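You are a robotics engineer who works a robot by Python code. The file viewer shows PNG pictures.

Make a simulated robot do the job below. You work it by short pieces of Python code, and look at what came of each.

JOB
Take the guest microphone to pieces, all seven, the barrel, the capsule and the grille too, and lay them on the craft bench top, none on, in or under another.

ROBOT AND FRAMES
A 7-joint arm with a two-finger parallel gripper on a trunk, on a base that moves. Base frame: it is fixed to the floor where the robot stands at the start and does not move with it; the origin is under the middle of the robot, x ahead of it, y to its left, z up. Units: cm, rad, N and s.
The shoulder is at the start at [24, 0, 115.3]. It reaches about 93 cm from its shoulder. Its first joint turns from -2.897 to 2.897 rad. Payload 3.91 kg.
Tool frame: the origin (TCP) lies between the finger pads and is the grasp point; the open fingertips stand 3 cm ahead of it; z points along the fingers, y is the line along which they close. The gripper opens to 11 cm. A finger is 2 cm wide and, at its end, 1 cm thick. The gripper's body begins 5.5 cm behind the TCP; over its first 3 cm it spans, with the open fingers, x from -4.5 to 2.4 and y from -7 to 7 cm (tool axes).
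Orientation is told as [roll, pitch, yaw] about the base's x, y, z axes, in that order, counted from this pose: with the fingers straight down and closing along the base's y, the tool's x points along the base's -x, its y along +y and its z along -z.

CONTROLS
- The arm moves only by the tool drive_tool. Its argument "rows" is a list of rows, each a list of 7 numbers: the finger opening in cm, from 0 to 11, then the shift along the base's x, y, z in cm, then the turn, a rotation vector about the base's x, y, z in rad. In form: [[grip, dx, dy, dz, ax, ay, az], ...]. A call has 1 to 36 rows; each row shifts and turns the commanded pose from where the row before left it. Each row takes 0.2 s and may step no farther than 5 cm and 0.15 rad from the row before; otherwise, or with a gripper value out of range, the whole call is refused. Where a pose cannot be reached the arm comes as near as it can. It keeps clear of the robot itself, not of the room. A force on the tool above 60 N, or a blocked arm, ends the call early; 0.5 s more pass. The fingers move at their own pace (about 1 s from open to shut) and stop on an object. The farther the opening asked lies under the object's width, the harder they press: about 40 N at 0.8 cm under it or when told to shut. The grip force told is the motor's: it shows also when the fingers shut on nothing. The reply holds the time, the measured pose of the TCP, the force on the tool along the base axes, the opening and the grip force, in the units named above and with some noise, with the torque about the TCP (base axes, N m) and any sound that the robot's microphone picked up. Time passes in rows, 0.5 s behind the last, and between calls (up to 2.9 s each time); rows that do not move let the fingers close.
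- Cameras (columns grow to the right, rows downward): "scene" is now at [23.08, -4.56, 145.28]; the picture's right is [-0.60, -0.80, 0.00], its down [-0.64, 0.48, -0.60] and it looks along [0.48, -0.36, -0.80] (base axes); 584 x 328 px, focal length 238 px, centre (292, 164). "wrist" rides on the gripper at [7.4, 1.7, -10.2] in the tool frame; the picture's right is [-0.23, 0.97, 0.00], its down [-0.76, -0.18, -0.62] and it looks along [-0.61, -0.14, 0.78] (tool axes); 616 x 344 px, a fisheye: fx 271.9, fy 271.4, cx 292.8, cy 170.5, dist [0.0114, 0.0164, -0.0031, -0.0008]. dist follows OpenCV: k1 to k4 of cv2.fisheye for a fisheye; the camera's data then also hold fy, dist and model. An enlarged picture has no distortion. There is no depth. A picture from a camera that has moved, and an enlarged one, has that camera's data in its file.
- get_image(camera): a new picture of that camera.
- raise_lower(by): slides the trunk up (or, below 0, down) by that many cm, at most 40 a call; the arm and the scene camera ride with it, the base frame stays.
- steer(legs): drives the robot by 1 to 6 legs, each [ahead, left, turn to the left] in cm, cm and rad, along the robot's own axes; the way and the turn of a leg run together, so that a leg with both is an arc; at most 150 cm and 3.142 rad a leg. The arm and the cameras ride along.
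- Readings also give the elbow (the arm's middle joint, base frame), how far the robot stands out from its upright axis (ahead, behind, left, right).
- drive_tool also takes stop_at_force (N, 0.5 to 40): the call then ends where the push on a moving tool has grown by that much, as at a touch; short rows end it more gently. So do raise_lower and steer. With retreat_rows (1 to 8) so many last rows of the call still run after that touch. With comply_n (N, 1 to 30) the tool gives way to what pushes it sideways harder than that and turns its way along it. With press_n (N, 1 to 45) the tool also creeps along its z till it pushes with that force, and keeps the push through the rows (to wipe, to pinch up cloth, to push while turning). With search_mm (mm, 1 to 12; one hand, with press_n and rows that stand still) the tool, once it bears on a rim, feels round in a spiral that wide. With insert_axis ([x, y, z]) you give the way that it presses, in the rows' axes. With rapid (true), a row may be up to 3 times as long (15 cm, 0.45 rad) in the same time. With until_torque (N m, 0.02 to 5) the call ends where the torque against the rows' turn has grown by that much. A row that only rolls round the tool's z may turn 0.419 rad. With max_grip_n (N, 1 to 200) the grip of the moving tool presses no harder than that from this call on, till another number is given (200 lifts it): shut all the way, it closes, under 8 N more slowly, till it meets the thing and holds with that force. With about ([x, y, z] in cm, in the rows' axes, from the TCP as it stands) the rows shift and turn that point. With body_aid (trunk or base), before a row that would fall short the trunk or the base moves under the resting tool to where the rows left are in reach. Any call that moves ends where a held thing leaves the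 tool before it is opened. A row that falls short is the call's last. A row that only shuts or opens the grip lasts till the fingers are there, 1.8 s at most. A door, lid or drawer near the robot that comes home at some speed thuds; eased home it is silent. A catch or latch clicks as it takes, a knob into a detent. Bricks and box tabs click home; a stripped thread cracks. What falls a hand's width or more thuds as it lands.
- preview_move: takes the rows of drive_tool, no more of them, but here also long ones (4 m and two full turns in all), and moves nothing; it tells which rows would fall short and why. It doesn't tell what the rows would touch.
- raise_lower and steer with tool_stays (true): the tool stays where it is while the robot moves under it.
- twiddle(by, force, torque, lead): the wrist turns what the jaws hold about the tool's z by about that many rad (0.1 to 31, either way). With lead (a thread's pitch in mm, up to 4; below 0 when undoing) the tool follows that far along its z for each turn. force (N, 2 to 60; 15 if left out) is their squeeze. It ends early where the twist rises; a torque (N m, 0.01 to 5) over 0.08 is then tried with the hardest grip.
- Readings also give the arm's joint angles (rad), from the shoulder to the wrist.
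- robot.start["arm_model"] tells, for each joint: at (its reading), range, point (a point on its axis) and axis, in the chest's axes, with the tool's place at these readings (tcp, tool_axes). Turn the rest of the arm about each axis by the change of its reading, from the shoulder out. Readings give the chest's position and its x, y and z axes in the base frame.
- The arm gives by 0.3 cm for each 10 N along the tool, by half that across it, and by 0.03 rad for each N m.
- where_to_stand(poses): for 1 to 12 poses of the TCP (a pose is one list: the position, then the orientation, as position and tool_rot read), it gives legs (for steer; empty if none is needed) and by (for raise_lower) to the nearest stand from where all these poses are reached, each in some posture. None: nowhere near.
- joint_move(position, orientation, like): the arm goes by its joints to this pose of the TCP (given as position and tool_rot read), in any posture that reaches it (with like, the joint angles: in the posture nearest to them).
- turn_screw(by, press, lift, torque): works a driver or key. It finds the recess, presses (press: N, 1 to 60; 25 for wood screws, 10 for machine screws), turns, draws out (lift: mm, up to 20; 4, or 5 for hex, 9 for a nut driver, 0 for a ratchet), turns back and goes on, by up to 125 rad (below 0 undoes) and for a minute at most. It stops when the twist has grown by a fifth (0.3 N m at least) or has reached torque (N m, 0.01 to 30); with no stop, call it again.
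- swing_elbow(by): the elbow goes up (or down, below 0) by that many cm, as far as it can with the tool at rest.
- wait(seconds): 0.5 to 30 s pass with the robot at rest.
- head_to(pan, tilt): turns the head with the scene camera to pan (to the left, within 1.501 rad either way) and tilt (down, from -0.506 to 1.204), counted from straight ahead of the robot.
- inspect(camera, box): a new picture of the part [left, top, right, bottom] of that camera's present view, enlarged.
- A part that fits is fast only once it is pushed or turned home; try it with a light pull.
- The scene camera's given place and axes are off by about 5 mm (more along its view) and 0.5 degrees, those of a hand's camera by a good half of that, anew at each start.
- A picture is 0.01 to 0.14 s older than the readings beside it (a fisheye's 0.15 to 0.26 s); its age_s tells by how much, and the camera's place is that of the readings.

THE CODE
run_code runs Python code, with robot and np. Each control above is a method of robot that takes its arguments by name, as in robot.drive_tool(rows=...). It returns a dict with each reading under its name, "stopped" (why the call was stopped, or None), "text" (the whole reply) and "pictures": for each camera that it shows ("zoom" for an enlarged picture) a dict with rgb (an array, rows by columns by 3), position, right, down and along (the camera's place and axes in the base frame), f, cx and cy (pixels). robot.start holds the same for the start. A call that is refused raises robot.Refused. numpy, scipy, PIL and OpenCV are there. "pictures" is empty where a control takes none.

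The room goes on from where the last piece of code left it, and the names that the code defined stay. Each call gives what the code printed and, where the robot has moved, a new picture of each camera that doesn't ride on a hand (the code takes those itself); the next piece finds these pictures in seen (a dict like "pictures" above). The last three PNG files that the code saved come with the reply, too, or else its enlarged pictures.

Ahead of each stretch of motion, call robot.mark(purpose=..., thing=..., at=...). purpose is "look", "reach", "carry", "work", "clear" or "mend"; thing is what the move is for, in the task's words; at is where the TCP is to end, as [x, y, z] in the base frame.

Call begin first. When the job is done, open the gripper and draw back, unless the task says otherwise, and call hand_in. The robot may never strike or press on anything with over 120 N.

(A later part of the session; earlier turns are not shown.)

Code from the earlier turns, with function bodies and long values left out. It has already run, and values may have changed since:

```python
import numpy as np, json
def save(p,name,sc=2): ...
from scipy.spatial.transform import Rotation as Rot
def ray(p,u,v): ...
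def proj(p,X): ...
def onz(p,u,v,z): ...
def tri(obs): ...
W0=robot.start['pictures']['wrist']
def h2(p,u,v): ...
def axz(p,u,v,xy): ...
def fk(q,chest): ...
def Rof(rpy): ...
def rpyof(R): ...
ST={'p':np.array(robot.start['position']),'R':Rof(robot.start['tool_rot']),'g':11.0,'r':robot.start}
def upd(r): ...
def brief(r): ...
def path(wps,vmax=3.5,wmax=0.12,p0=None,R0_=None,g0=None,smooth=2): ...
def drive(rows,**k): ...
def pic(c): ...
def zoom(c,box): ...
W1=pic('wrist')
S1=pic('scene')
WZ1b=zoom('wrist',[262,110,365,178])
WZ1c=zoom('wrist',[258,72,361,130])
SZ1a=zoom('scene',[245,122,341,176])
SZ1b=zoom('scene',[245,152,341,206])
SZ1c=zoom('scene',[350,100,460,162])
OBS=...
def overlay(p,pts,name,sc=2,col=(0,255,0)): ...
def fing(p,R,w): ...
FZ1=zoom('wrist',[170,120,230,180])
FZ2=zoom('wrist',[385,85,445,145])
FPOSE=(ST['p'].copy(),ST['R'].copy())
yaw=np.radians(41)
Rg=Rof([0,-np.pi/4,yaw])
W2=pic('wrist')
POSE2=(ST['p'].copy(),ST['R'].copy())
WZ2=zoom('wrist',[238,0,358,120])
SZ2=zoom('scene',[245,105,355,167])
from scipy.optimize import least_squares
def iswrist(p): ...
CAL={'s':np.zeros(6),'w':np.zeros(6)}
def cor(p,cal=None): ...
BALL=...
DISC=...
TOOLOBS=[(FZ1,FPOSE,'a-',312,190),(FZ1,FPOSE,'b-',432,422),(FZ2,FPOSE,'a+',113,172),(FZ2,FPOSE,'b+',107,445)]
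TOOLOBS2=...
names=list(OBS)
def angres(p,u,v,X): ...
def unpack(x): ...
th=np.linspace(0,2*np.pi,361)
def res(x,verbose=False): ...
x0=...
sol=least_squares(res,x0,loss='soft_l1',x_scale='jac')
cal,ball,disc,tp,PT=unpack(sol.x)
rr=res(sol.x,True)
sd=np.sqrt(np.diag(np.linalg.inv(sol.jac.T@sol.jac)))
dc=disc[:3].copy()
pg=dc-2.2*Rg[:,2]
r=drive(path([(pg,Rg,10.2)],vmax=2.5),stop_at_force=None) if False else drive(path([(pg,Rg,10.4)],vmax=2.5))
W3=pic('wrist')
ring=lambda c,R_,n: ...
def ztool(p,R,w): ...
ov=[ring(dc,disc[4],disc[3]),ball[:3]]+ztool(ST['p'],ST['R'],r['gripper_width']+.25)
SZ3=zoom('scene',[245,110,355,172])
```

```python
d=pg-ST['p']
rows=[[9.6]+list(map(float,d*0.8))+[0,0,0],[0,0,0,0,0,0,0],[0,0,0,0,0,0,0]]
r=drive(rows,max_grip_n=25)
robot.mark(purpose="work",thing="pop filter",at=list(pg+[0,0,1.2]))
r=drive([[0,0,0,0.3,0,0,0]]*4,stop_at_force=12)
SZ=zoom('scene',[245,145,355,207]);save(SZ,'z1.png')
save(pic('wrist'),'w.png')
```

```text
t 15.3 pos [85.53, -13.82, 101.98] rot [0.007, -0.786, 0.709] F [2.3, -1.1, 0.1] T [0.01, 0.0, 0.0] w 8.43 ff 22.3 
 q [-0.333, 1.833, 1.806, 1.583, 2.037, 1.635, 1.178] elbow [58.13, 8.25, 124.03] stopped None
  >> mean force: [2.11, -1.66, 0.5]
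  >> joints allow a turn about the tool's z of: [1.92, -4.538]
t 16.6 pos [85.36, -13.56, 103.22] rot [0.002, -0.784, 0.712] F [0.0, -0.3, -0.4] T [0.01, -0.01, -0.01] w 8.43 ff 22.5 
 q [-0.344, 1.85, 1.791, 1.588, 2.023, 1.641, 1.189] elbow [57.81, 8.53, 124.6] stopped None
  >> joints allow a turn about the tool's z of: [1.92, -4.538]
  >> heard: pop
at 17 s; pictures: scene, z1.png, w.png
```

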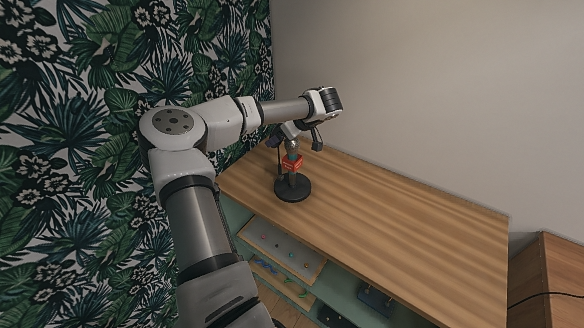

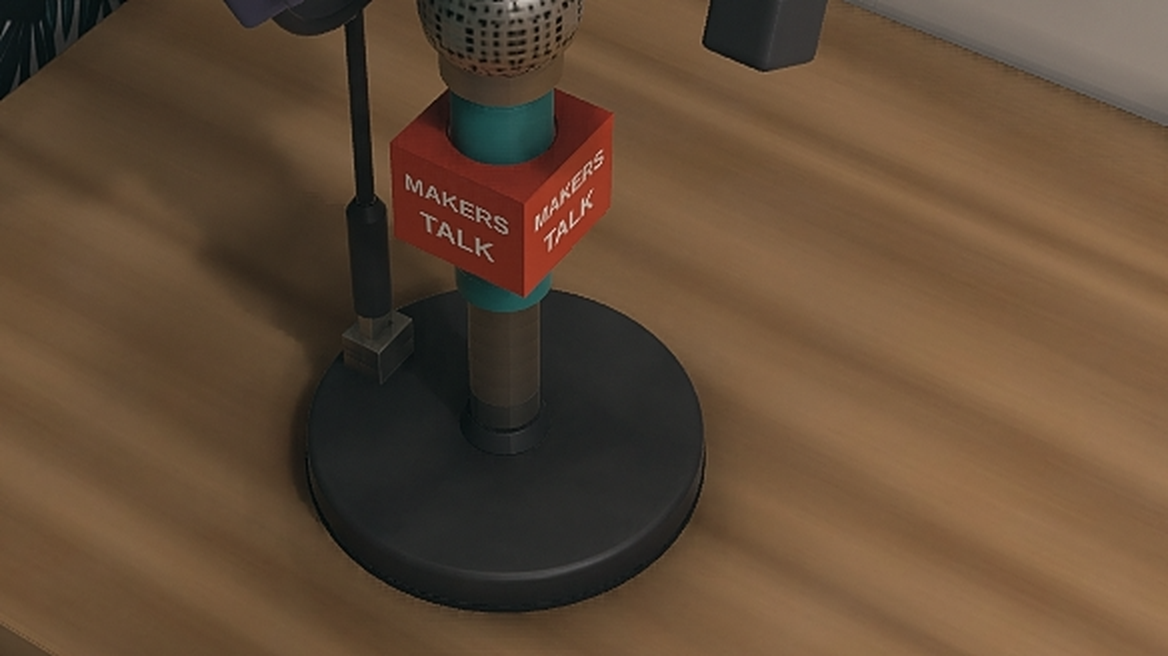

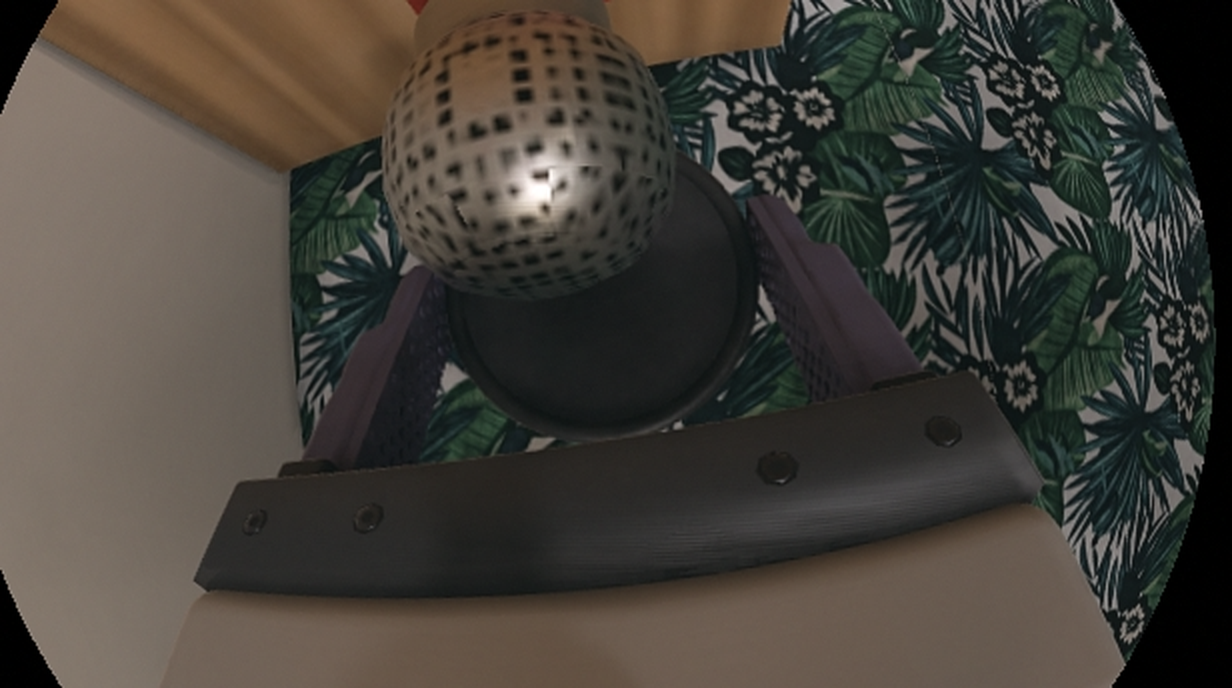

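```python
U=np.array([np.cos(yaw),np.sin(yaw),0]);Wd=np.array([np.sin(yaw),-np.cos(yaw),0]);Z=np.array([0,0,1.])
ZB=79.85;AX=ball[:2].copy()
def B(u,w,z): return u*U+w*Wd+z*Z
def uw(X): return np.array([X@U,X@Wd,X[2]])
def boxpts(x,y,z,n=4): return np.array([[a,b,c] for a in np.linspace(*x,n) for b in np.linspace(*y,n*2) for c in np.linspace(*z,n)])
def handpts(g): return np.vstack([boxpts((-1,1),(g/2,g/2+1.2),(0,3),3),boxpts((-1,1),(-g/2-1.2,-g/2),(0,3),3),boxpts((-1.2,1.2),(g/2,g/2+2),(-5.5,0),3),boxpts((-1.2,1.2),(-g/2-2,-g/2),(-5.5,0),3),boxpts((-4.5,2.4),(-7,7),(-8.5,-5.5)),boxpts((-4.5,4.5),(-7,7),(-22,-8.5)),boxpts((5.5,10.5),(-1,4.5),(-14,-9))])
def poses(rows,p=None,R=None):
    p=ST['p'].copy() if p is None else p.copy();R=ST['R'].copy() if R is None else R.copy();o=[]
    for r_ in rows:
        for k in range(2):
            p=p+np.array(r_[1:4])/2;R=Rot.from_rotvec(np.array(r_[4:])/2).as_matrix()@R;o.append((p,R))
    return o
def cyl(P,c,r,top):
    a=np.linalg.norm(P[:,:2]-c,axis=1)-r;b=P[:,2]-top
    return np.where((a<0)&(b<0),np.maximum(a,b),np.hypot(np.maximum(a,0),np.maximum(b,0))).min()
pG=np.array([85.45,-13.7,102.0]);RG=Rg
pf=np.vstack([ring(dc,4.24,yaw)[::20],dc-np.outer(np.linspace(0,19,20),Z)]);pfT=(pf-pG)@RG
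dcT=(dc-pG)@RG;print(dcT)
Rp=Rof([0,np.pi/4,np.radians(115)]);dP=B(8,64,ZB+5.5)
p=ST['p']
wps=[(p+3*Z,Rg,0),(p+6*Z-4*Wd,Rg,0),(p+8*Z-11*Wd-4*U,Rof([0,-0.7,yaw+0.05]),0),(B(32,55,106),Rof([0,-0.1,np.radians(72)]),0),(B(15,60,95),Rof([0,0.6,np.radians(106)]),0),(dP-Rp@dcT,Rp,0)]
rows=path(wps,vmax=3.2,wmax=0.11);print(len(rows))
for p_,R_ in poses(rows)[::2]:
    a=pfT@R_.T+p_;h=handpts(8.5)@R_.T+p_
    print(uw(p_).round(1),'filter-mic %.1f hand-mic %.1f filter low %.1f'%(cyl(a,AX,3.5,103),cyl(h,AX,2.6,103),a[:,2].min()))
print(robot.preview_move(rows=rows)['text'])
```

```text
[-0.003 -0.003  2.171]
26
[ 55.5  66.2 103.6] filter-mic 1.9 hand-mic 2.3 filter low 83.1
[ 55.5  65.9 105. ] filter-mic 1.9 hand-mic 2.5 filter low 84.5
[ 55.4  64.5 107.1] filter-mic 1.8 hand-mic 3.2 filter low 86.5
[ 55.   62.3 108.8] filter-mic 1.8 hand-mic 3.6 filter low 88.2
[ 53.9  59.6 109.9] filter-mic 3.0 hand-mic 4.2 filter low 89.3
[ 52.4  57.3 110.6] filter-mic 4.3 hand-mic 5.0 filter low 90.0
[ 50.3  55.8 110.7] filter-mic 5.2 hand-mic 5.5 filter low 90.1
[ 47.8  55.2 110.2] filter-mic 5.7 hand-mic 5.6 filter low 89.8
[ 45.1  55.2 109.5] filter-mic 6.4 hand-mic 6.2 filter low 89.4
[ 42.3  55.1 108.8] filter-mic 7.8 hand-mic 7.1 filter low 89.1
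[ 39.5  55.1 108. ] filter-mic 9.5 hand-mic 8.6 filter low 88.9
[ 36.8  55.1 107.3] filter-mic 11.5 hand-mic 10.6 filter low 88.9
[ 34.1  55.1 106.5] filter-mic 13.6 hand-mic 12.8 filter low 88.9
[ 31.6  55.3 105.5] filter-mic 15.4 hand-mic 14.6 filter low 88.9
[ 29.5  55.8 104.3] filter-mic 17.1 hand-mic 15.5 filter low 88.8
[ 27.4  56.4 103. ] filter-mic 18.8 hand-mic 16.3 filter low 88.7
[ 25.4  56.9 101.7] filter-mic 20.4 hand-mic 17.4 filter low 88.6
[ 23.3  57.5 100.4] filter-mic 22.2 hand-mic 18.8 filter low 88.7
[21.3 58.1 99.1] filter-mic 24.0 hand-mic 20.4 filter low 88.9
[19.3 58.7 97.8] filter-mic 25.8 hand-mic 22.2 filter low 89.1
[17.2 59.3 96.4] filter-mic 27.7 hand-mic 24.1 filter low 89.3
[15.2 60.  94.8] filter-mic 29.6 hand-mic 26.1 filter low 89.2
[13.3 60.7 92.8] filter-mic 31.4 hand-mic 28.0 filter low 88.4
[11.3 61.4 90.5] filter-mic 33.2 hand-mic 30.0 filter low 87.3
[ 9.6 62.1 88.4] filter-mic 34.8 hand-mic 31.8 filter low 86.1
[ 8.7 62.4 87.2] filter-mic 35.8 hand-mic 32.8 filter low 85.5
every row is in reach
at 17 s; pictures: scene
```

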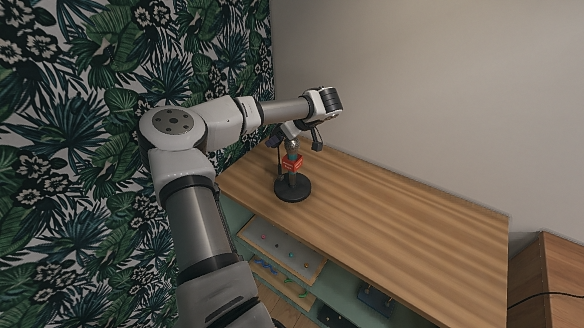

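```python
robot.mark(purpose="carry",thing="pop filter",at=list(B(8,64,ZB+1.3)-Rp@dcT))
r=drive(rows,max_grip_n=35)
W4=pic('wrist');S4=pic('scene')
a=pfT@ST['R'].T+ST['p']
overlay(cor(W4),[a[:19],a[19:]],'w.png')
uv=proj(cor(S4),a.mean(0));SZ4=zoom('scene',[uv[0]-80,uv[1]-55,uv[0]+80,uv[1]+35]);overlay(cor(SZ4),[a[:19],a[19:]],'z1.png')
```

```text
t 22.2 pos [47.51, -41.64, 86.65] rot [0.004, 0.783, 2.014] F [0.1, 0.5, -0.4] T [0.01, 0.01, -0.01] w 8.43 ff 31.7 
 q [-0.211, 1.239, 1.861, 2.292, 2.7, 1.187, -1.134] elbow [57.53, 3.78, 102.35] stopped None
  >> joints allow a turn about the tool's z of: [5.061, -2.618]
at 22 s; pictures: scene, w.png, z1.png
```

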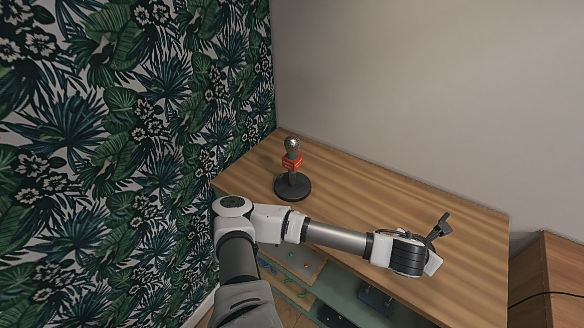

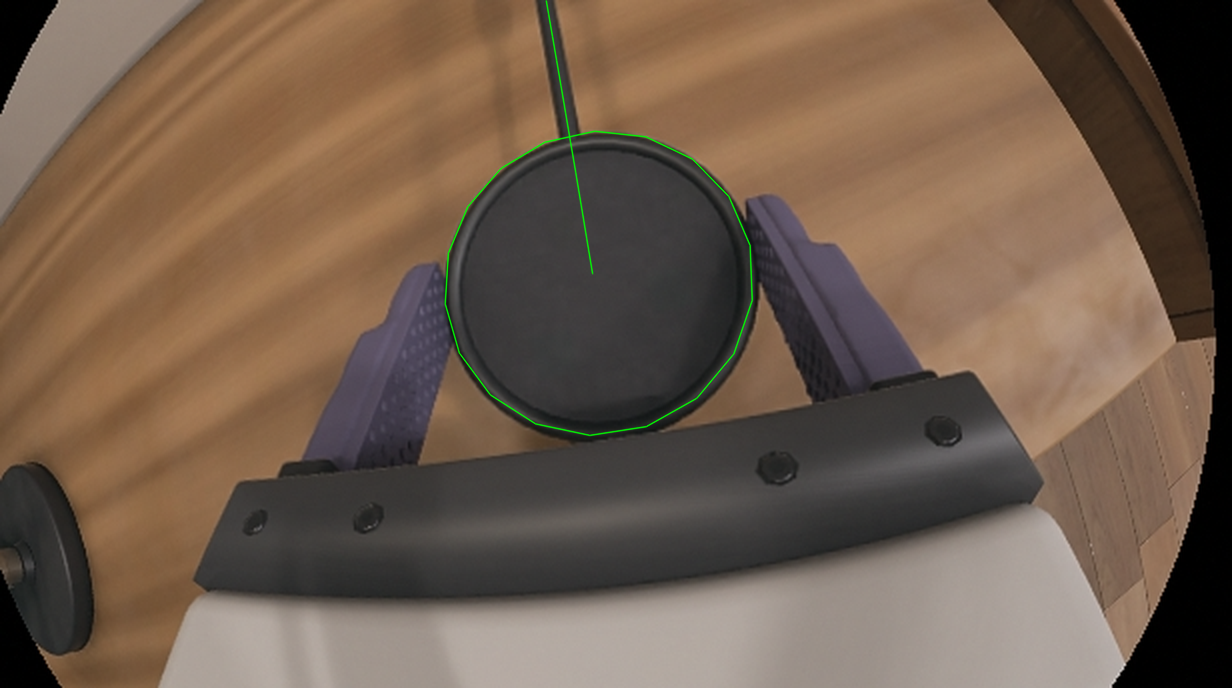

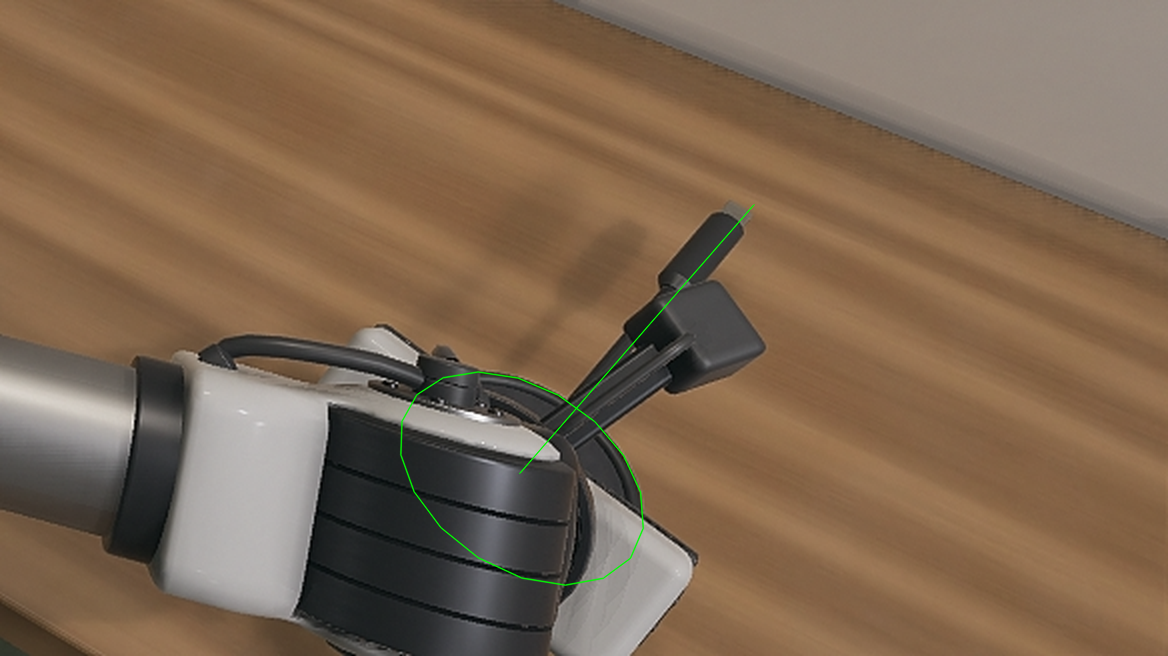

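```python
rows=[[0,0,0,-0.5,0,0,0]]*6+[[0,0,0,-0.2,0,0,0]]*8
r=drive(rows,stop_at_force=3)
print('lowest fingertip z',min((ST['p']+ST['R']@np.array([x,y,2.97]))[2] for x in(-1,1) for y in(-4.3,4.3)))
save(pic('wrist'),'w.png')
```

```text
t 25.4 pos [47.33, -41.63, 82.78] rot [-0.001, 0.781, 2.01] F [-0.2, -0.1, 0.2] T [-0.02, -0.03, 0.02] w 8.43 ff 31.9 
 q [-0.223, 1.18, 1.941, 2.239, 2.794, 1.14, -1.134] elbow [56.82, 4.12, 100.15] stopped stopped in row 13: the force on the tool changed by as much as was asked; the commanded pose now lies on the row's line, as far along as the tool got
  >> joints allow a turn about the tool's z of: [4.887, -2.443]
  >> stopped in row 13: the force on the tool changed by as much as was asked; the commanded pose now lies on the row's line, as far along as the tool got
lowest fingertip z 79.96363375894332
at 25 s; pictures: scene, w.png
```

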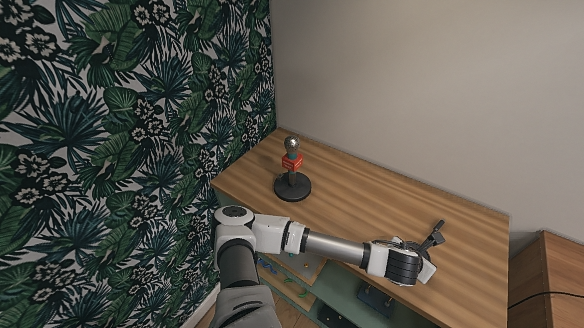

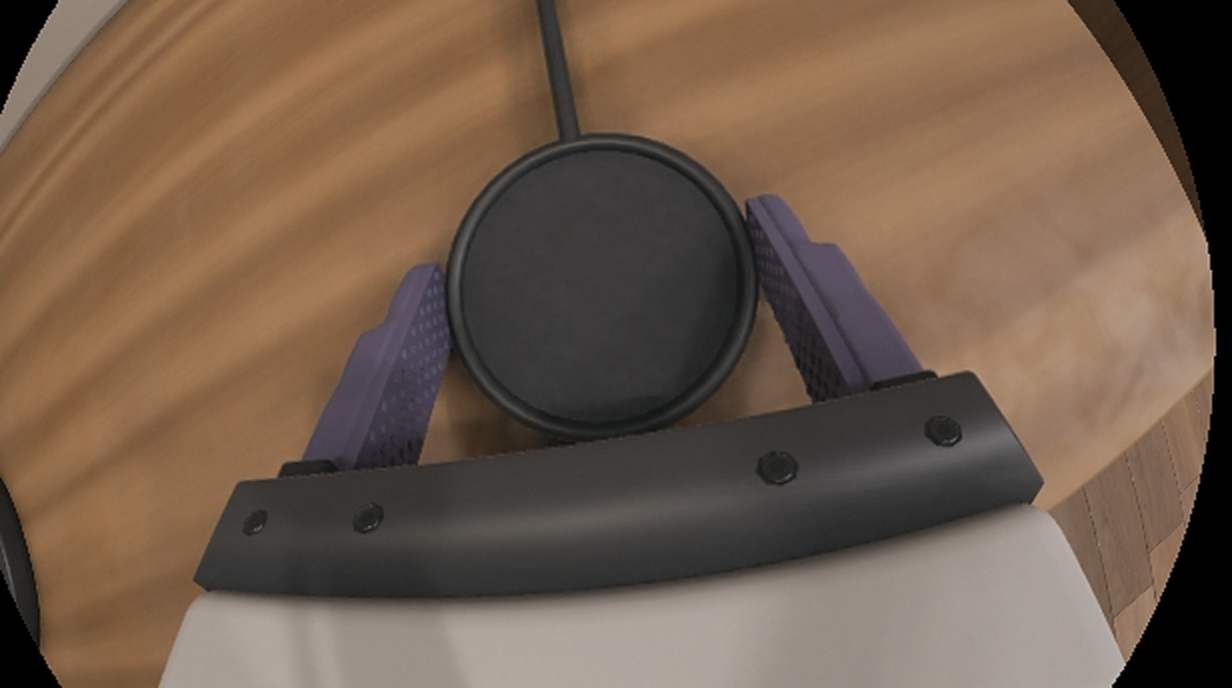

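```python
ZB=79.95
robot.mark(purpose="clear",thing="pop filter",at=list(ST['p']+5*Z))
r=drive([[9.8,0,0,0.05,0,0,0],[9.8,0,0,0,0,0,0],[9.8,0,0,0,0,0,0]])
Rv=lambda deg: Rof([0,0,np.radians(deg)])
p=ST['p']
rows=path([(p+5*Z,None,9.8),(B(22,62,103),Rof([0,0.4,np.radians(85)]),9),(B(40,65,110.5),Rof([0,0.05,np.radians(48)]),8),(np.r_[AX,109.5],Rv(41),7.5)],vmax=3.6,wmax=0.12)
print(len(rows),min(cyl(handpts(9)@R_.T+p_,AX,2.6,103) for p_,R_ in poses(rows)))
print(robot.preview_move(rows=rows)['text'])
robot.mark(purpose="reach",thing="grille",at=[AX[0],AX[1],101.5])
r=drive(rows)
W5=pic('wrist');S5=pic('scene');POSE5=(ST['p'].copy(),ST['R'].copy())
def circ(c,r_,z): return np.c_[c[0]+r_*np.cos(th),c[1]+r_*np.sin(th),np.full(len(th),z)]
def sph(p,c,r_):
    d=c-p['position'];D=np.linalg.norm(d);d/=D;a=np.cross(d,[1,0,0.1]);a/=np.linalg.norm(a);b=np.cross(d,a)
    return c-d*r_**2/D+r_*np.sqrt(1-(r_/D)**2)*(np.outer(np.cos(th),a)+np.outer(np.sin(th),b))
uv=proj(cor(W5),np.r_[AX,95]);WZ5=zoom('wrist',[uv[0]-85,max(uv[1]-75,0),uv[0]+85,max(uv[1]-75,0)+170])
overlay(cor(WZ5),[sph(cor(WZ5),ball[:3],ball[3])]+[PT[k] for k in names[:7]],'w.png')
```

```text
t 26.3 pos [47.43, -41.65, 82.98] rot [-0.001, 0.779, 2.01] F [-1.3, -0.5, -0.6] T [-0.02, -0.02, 0.01] w 9.81 ff 0.1 
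 q [-0.223, 1.18, 1.939, 2.241, 2.793, 1.141, -1.133] elbow [56.7, 3.82, 100.11] stopped None
  >> mean force: [0.1, 0.19, 0.38]
  >> joints allow a turn about the tool's z of: [4.887, -2.443]
19 3.9824615503479737
every row is in reach
t 30.5 pos [82.5, -16.04, 109.42] rot [0.0, 0.01, 0.714] F [-0.4, 0.6, 0.0] T [0.0, 0.02, -0.02] w 7.63 ff 0.1 
 q [-0.375, 1.796, 1.475, 1.248, 1.375, 1.731, 1.529] elbow [57.81, 9.5, 123.45] stopped None
  >> joints allow a turn about the tool's z of: [1.396, -4.538]
at 31 s; pictures: scene, w.png
```

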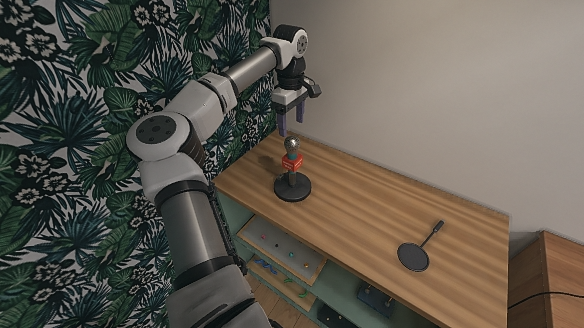

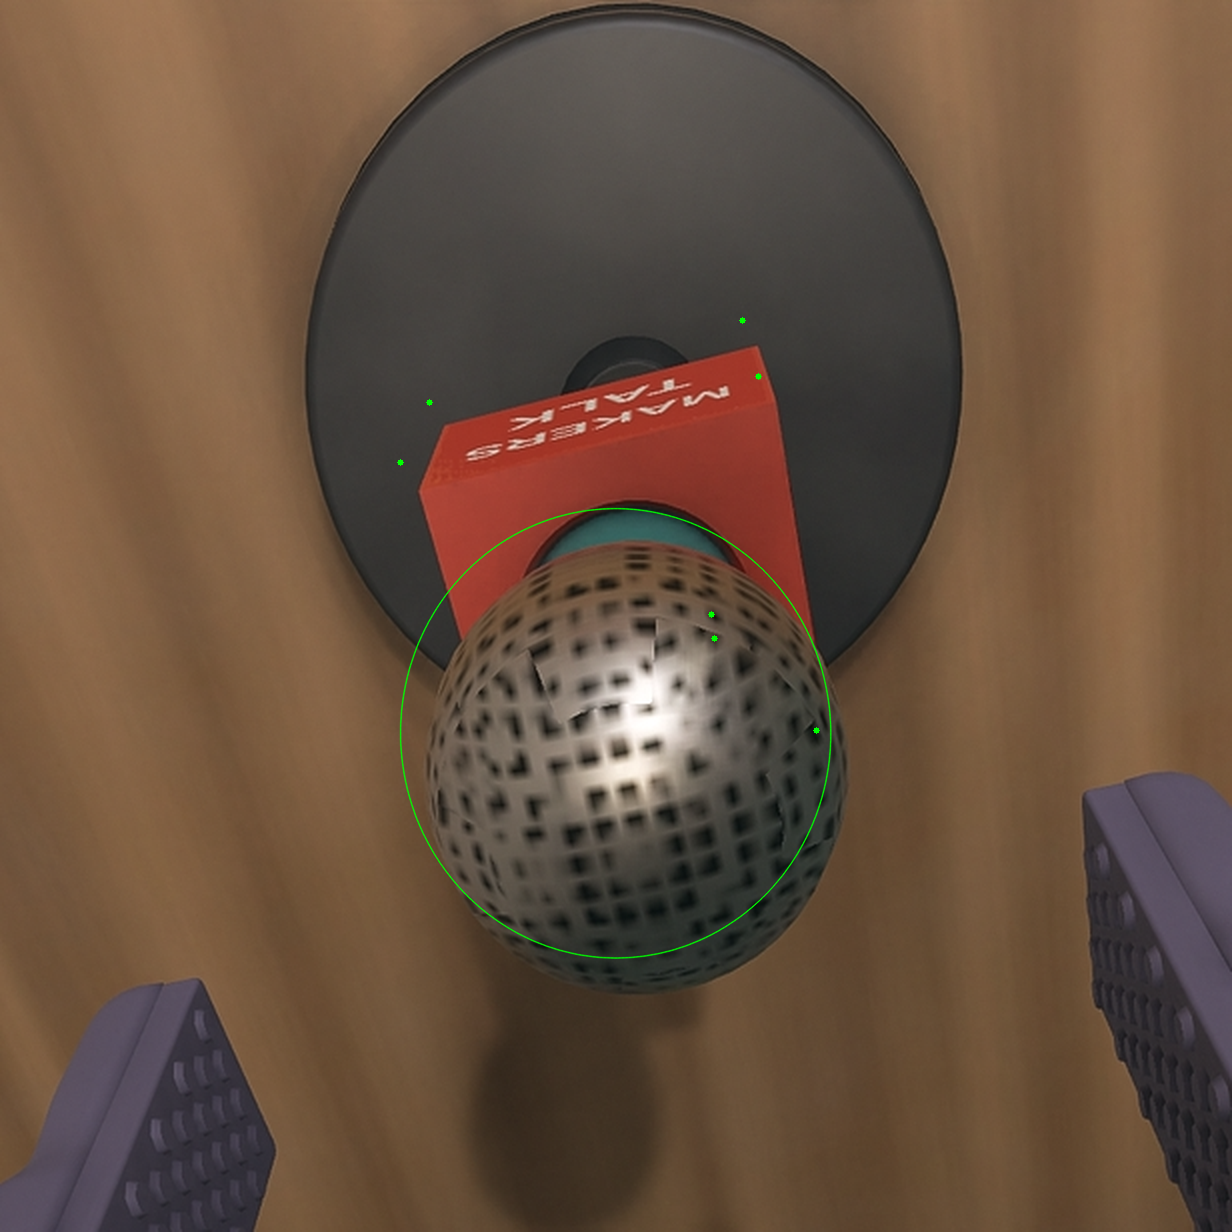

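```python
for i in range(4):
    q=pic('wrist');print(q['position'],q['along'],q['right'],q['age_s'])
print(W5['position'],W5['along'],W5['right'])
WZ5=zoom('wrist',[uv[0]-85,max(uv[1]-75,0),uv[0]+85,max(uv[1]-75,0)+170])
overlay(cor(WZ5),[sph(cor(WZ5),ball[:3],ball[3])]+[PT[k] for k in names[:7]],'w.png')
SZ5=zoom('scene',[240,100,350,175]);overlay(cor(SZ5),[sph(cor(SZ5),ball[:3],ball[3])]+[PT[k] for k in names[:7]]+ztool(ST['p'],ST['R'],7.63+.25),'z1.png')
```

```text
[ 75.86 -19.37 119.69] [ 0.546  0.286 -0.788] [-0.466  0.885 -0.002] 0.261
[ 75.86 -19.37 119.69] [ 0.546  0.286 -0.788] [-0.466  0.885 -0.002] 0.261
[ 75.86 -19.37 119.69] [ 0.546  0.286 -0.788] [-0.466  0.885 -0.002] 0.261
[ 75.86 -19.37 119.69] [ 0.546  0.286 -0.788] [-0.466  0.885 -0.002] 0.261
[ 75.86 -19.37 119.69] [ 0.546  0.286 -0.788] [-0.466  0.885 -0.002]
at 31 s; pictures: w.png, z1.png
```

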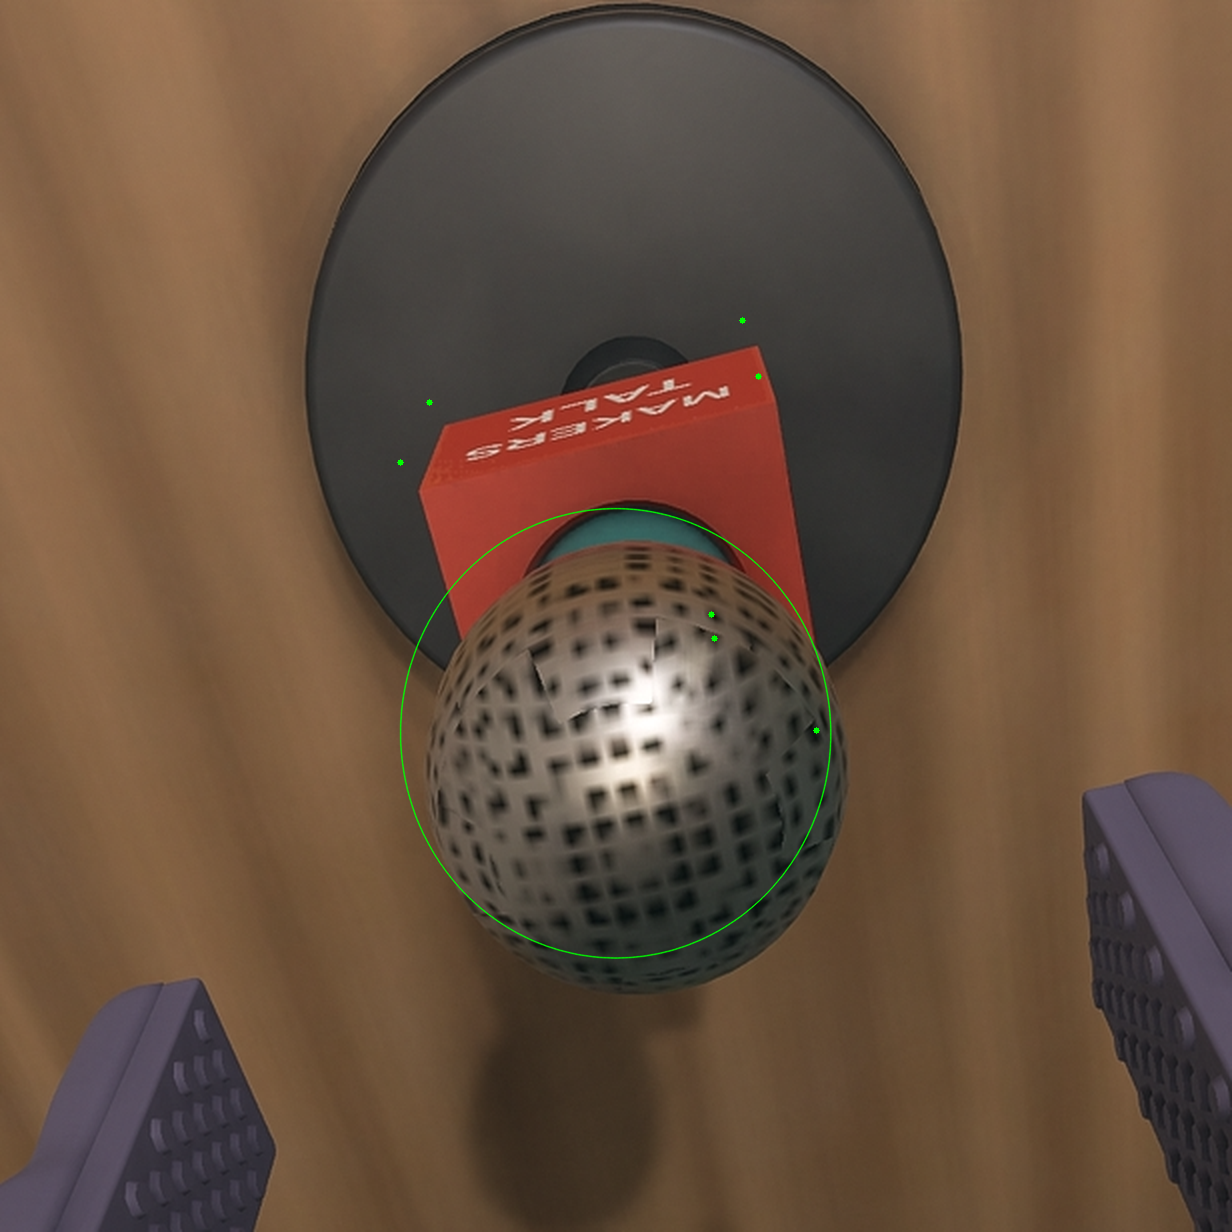

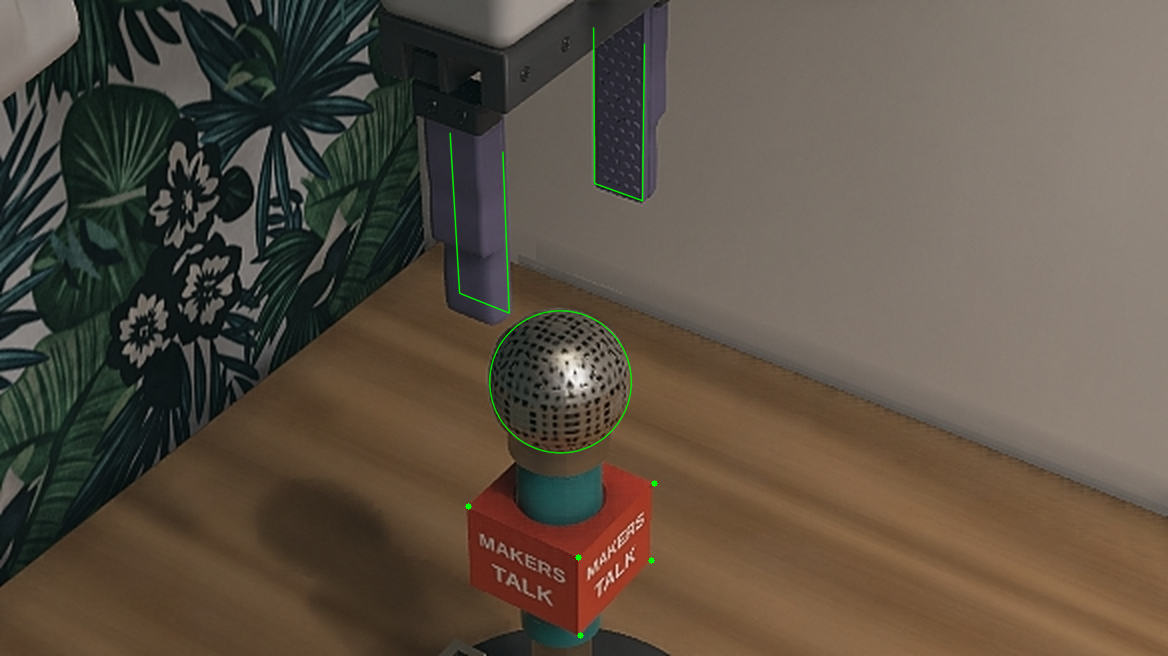

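```python
r=upd(robot.wait(seconds=0.5));brief(r)
POSE5=(ST['p'].copy(),ST['R'].copy())
WZ5=zoom('wrist',[uv[0]-85,max(uv[1]-75,0),uv[0]+85,max(uv[1]-75,0)+170]);print(WZ5['position'],WZ5['along'])
overlay(cor(WZ5),[sph(cor(WZ5),ball[:3],ball[3])]+[PT[k] for k in names[:7]],'w.png')
SZ5=zoom('scene',[245,105,341,159]);save(SZ5,'z1.png')
```

```text
t 31.0 pos [82.48, -16.04, 109.43] rot [0.0, 0.011, 0.715] F [0.2, 0.9, 1.1] T [0.02, 0.0, -0.02] w 7.63 ff 0.1 
 q [-0.377, 1.796, 1.475, 1.25, 1.375, 1.731, 1.527] elbow [57.81, 9.5, 123.45] stopped None
  >> mean force: [0.25, 0.12, 0.3]
[ 75.83 -19.38 119.69] [ 0.547  0.287 -0.787]
at 31 s; pictures: scene, w.png, z1.png
```

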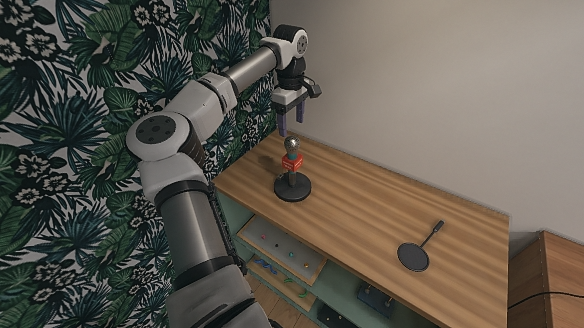

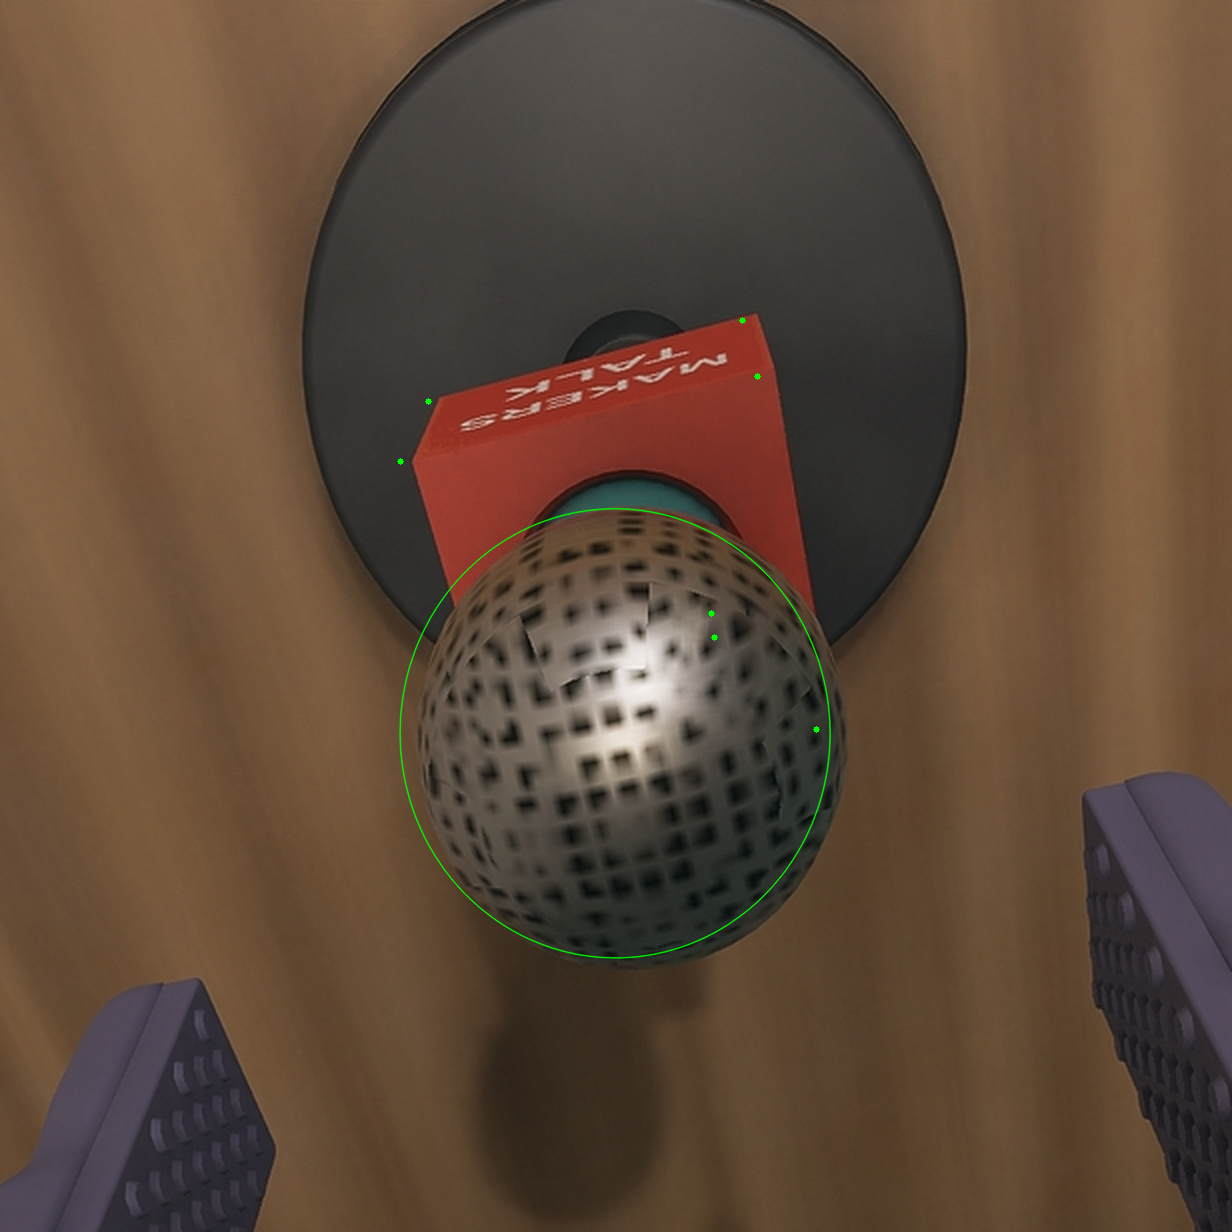

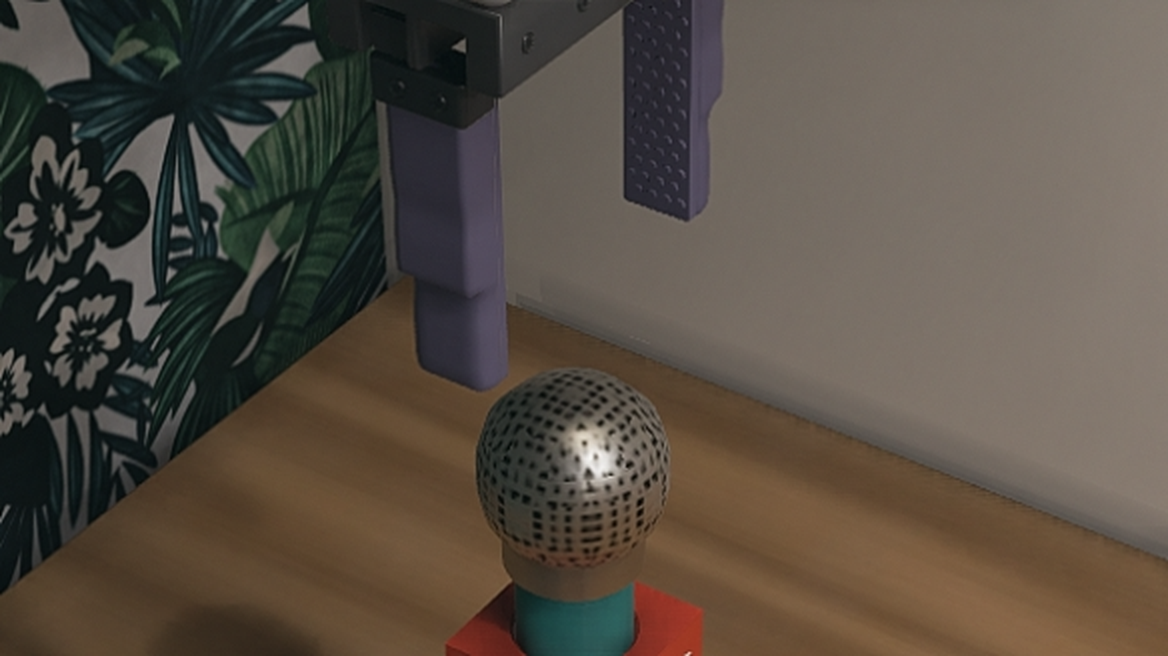

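```python
for k,o in {'f_bn':(757,314),'f_br':(440,397),'f_tr':(413,461),'f_tn':(775,372)}.items(): OBS[k].append((WZ5,)+o)
BALL.append((WZ5,[(418,735),(432,650),(480,570),(550,522),(632,507),(720,527),(795,590),(847,738),(825,842),(745,938),(640,968),(540,944),(455,865)]))
BALL.append((SZ5,[(476,466),(503,398),(573,368),(642,397),(671,465),(642,535),(504,535)]))
TOOLOBS2+=[(SZ5,POSE5,'b5',625,198),(SZ5,POSE5,'a5',690,220)]
stale=[W1,W2]
cor0=cor
NU={}
def cor(p,cal=None):
    q=cor0(p,cal)
    for i,s_ in enumerate(stale):
        if i in NU and iswrist(p) and np.allclose(p['position'],s_['position']) and p is not FZ1 and p is not FZ2:
            e=NU[i];q['position']=q['position']+e[:3];Rr=Rot.from_rotvec(e[3:]).as_matrix()
            for k in('right','down','along'):q[k]=Rr@q[k]
    return q
import inspect as _i
def res2(x,verbose=False):
    NU[0]=x[-12:-6];NU[1]=x[-6:]
    global TOOLOBS2
    keep=TOOLOBS2;TOOLOBS2=keep[:-2]
    r=list(res(x[:-12],verbose));TOOLOBS2=keep
    cal,ball_,disc_,tp,P=unpack(x[:-12]);a,b,c=tp[:3];b5=b-(11.03-7.63)/2
    for (p,(pp,RR),k,u,v),T in zip(keep[-2:],[(-a,-b5,c),(a,-b5,c)]): r+=list(np.array(angres(*h2(cor(p,cal),u,v),pp+RR@T))/0.001)
    for e in NU.values(): r+=list(e[:3]/0.3)+list(e[3:]/0.008)
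    r.append((P['FL'][2]-79.95)/0.1)
    return np.array(r)
sol=least_squares(res2,np.r_[sol.x,np.zeros(12)],loss='soft_l1',x_scale='jac')
cal,ball,disc,tp,PT=unpack(sol.x[:-12]);rr=res2(sol.x,True)
print('rms',np.sqrt((rr**2).mean()),cal,'\nball',ball,'\ndisc',disc,'\ntp',tp,NU)
for k in names:print(k,PT[k])
sd=np.sqrt(np.diag(np.linalg.inv(sol.jac.T@sol.jac)));print(sd[:22])
CAL.update(cal)
overlay(cor(WZ5),[sph(cor(WZ5),ball[:3],ball[3]),circ(ball,7,ZB+1.6)]+[PT[k] for k in names[:7]],'w.png')
```

```text
rms 0.4697603700431556 {'s': array([-0.208, -0.065,  0.221,  0.003, -0.003,  0.007]), 'w': array([-0.162, -0.098,  0.004,  0.004, -0.004, -0.005])} 
ball [ 82.35  -16.163 100.873   2.531] 
disc [ 86.376 -12.638 100.879   0.713   3.969   0.28 ] 
tp [ 1.002  5.716  2.994  0.544  7.66  -5.473] {0: array([0.022, 0.085, 0.141, 0.002, 0.002, 0.003]), 1: array([-0.211,  0.205,  0.469, -0.003,  0.001, -0.004])}
f_bn [ 78.815 -15.968  91.633]
f_br [ 82.078 -19.698  91.628]
f_tr [ 82.099 -19.685  95.533]
f_tn [ 78.867 -15.922  95.544]
f_tl [ 82.585 -12.704  95.545]
s_bn [ 85.166 -12.461  82.124]
s_tn [ 85.214 -12.416  83.601]
seam [ 86.343 -12.692 105.027]
FL [93.426 13.617 79.968]
BL [122.413 -19.545  79.99 ]
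BR [ 52.401 -82.102  79.967]
[0.155 0.141 0.098 0.002 0.002 0.001 0.077 0.078 0.167 0.004 0.004 0.003
 0.077 0.045 0.131 0.02  0.136 0.082 0.146 0.026 0.042 0.02 ]
at 31 s; pictures: w.png
```

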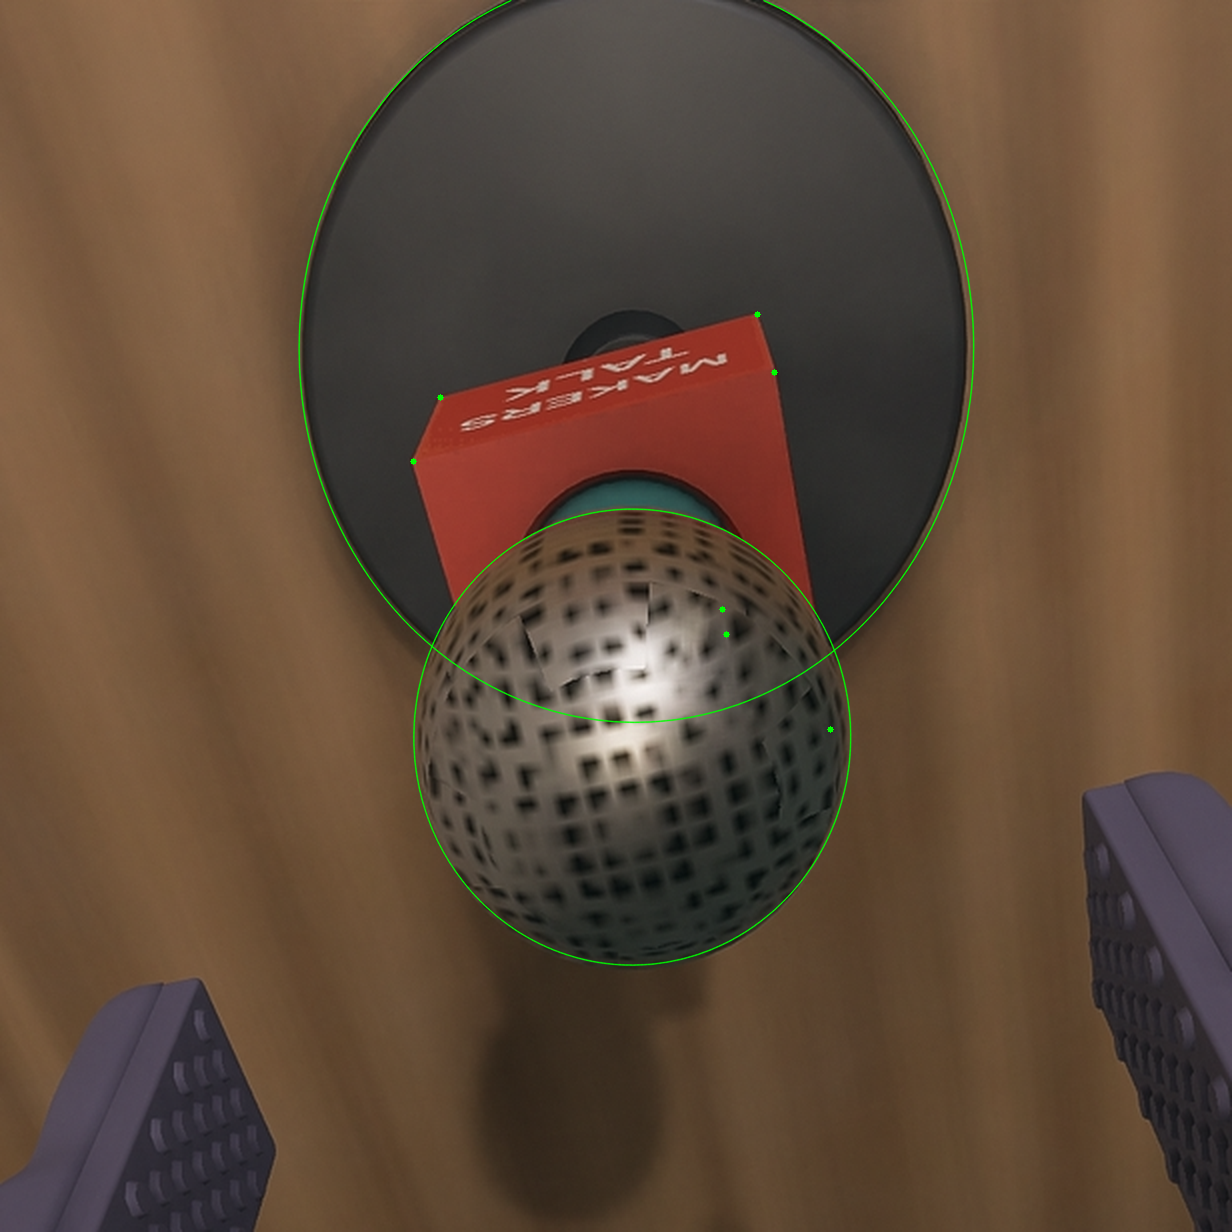

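```python
AX=ball[:2].copy()
def rad(p,u,v):
    o,d=ray(*h2(cor(p),u,v));n=np.cross(d,Z);n/=np.linalg.norm(n);return abs((np.r_[AX,0]-o)@n)
def hit(p,u,v,r_,c=None):
    c=AX if c is None else c
    o,d=ray(*h2(cor(p),u,v));e=o[:2]-c;a=d[:2]@d[:2];b=e@d[:2];t=(-b-np.sqrt(b*b-a*(e@e-r_**2)))/a;return (o+t*d)[2]
for nm,p,l,r_,f in [('collar',SZ1a,(503,345),(645,345),(575,396)),('barrel at flag',SZ1a,(516,410),(635,410),(575,463)),('barrel bottom',SZ1b,(523,235),(633,235),(578,269)),('post',SZ1b,(538,330),(620,330),(580,405)),('boss',SZ1b,(528,398),(630,398),(580,433)),('base',SZ1b,(351,430),(809,430),(585,612))]:
    a,b=rad(p,*l),rad(p,*r_);print(nm,a,b,hit(p,*f,(a+b)/2))
print('barrel line',hit(WZ1c,560,508,1.6),'barrel bottom',hit(WZ1c,565,454,1.6),'post line',hit(WZ1c,525,260,1.2),'post bottom',hit(WZ1c,525,216,1.2))
```

```text
collar 1.8782552085875341 1.840273379283957 98.01377599213416
barrel at flag 1.5842671745208428 1.5952314137952524 95.45433882438556
barrel bottom 1.5312805435184131 1.5912236231895296 89.03310604793965
post 1.1656837625774195 1.2375692090236097 82.98367412571422
boss 1.5107790673547807 1.5490087831979107 82.11652459304975
base 6.85673577004027 6.94508723077127 80.49289119615635
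barrel line 90.23099881573066 barrel bottom 89.07798062918968 post line 84.10527311502418 post bottom 83.04508051126797
at 31 s; pictures: none, as the robot has not moved
```

```python
robot.mark(purpose="reach",thing="grille",at=[AX[0],AX[1],101.8])
rows=path([(np.r_[AX,101.8],Rv(41),6.4)],vmax=2.5)
r=drive(rows+[[6.4,0,0,0,0,0,0]])
d=np.r_[AX,101.8]-ST['p'];print('rest error',d)
d=d if np.linalg.norm(d)>0.08 else d*0
r=drive([[5.6]+list(map(float,d))+[0,0,0],[0,0,0,0,0,0,0],[0,0,0,0,0,0,0],[0,0,0,0,0,0,0]],max_grip_n=20)
W6=pic('wrist');overlay(cor(W6),[sph(cor(W6),ball[:3],ball[3])]+ztool(ST['p'],ST['R'],r['gripper_width']+.35),'w.png')
SZ6=zoom('scene',[230,125,370,207]);save(SZ6,'z1.png')
```

```text
t 32.7 pos [82.48, -16.26, 101.72] rot [0.002, 0.0, 0.716] F [0.7, -0.5, -0.1] T [-0.02, -0.03, 0.01] w 6.44 ff 0.1 
 q [-0.396, 1.703, 1.548, 1.326, 1.45, 1.627, 1.491] elbow [58.38, 10.37, 119.85] stopped None
  >> joints allow a turn about the tool's z of: [1.396, -4.538]
rest error [-0.13   0.097  0.08 ]
t 34.4 pos [82.33, -16.28, 101.85] rot [-0.002, -0.008, 0.715] F [2.8, -3.4, -0.3] T [-0.12, -0.02, -0.01] w 4.93 ff 17.0 
 q [-0.396, 1.705, 1.548, 1.335, 1.454, 1.623, 1.485] elbow [58.29, 10.58, 120.25] stopped None
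  >> mean force: [3.6, -3.39, -0.08]
  >> joints allow a turn about the tool's z of: [1.396, -4.538]
at 34 s; pictures: scene, w.png, z1.png
```

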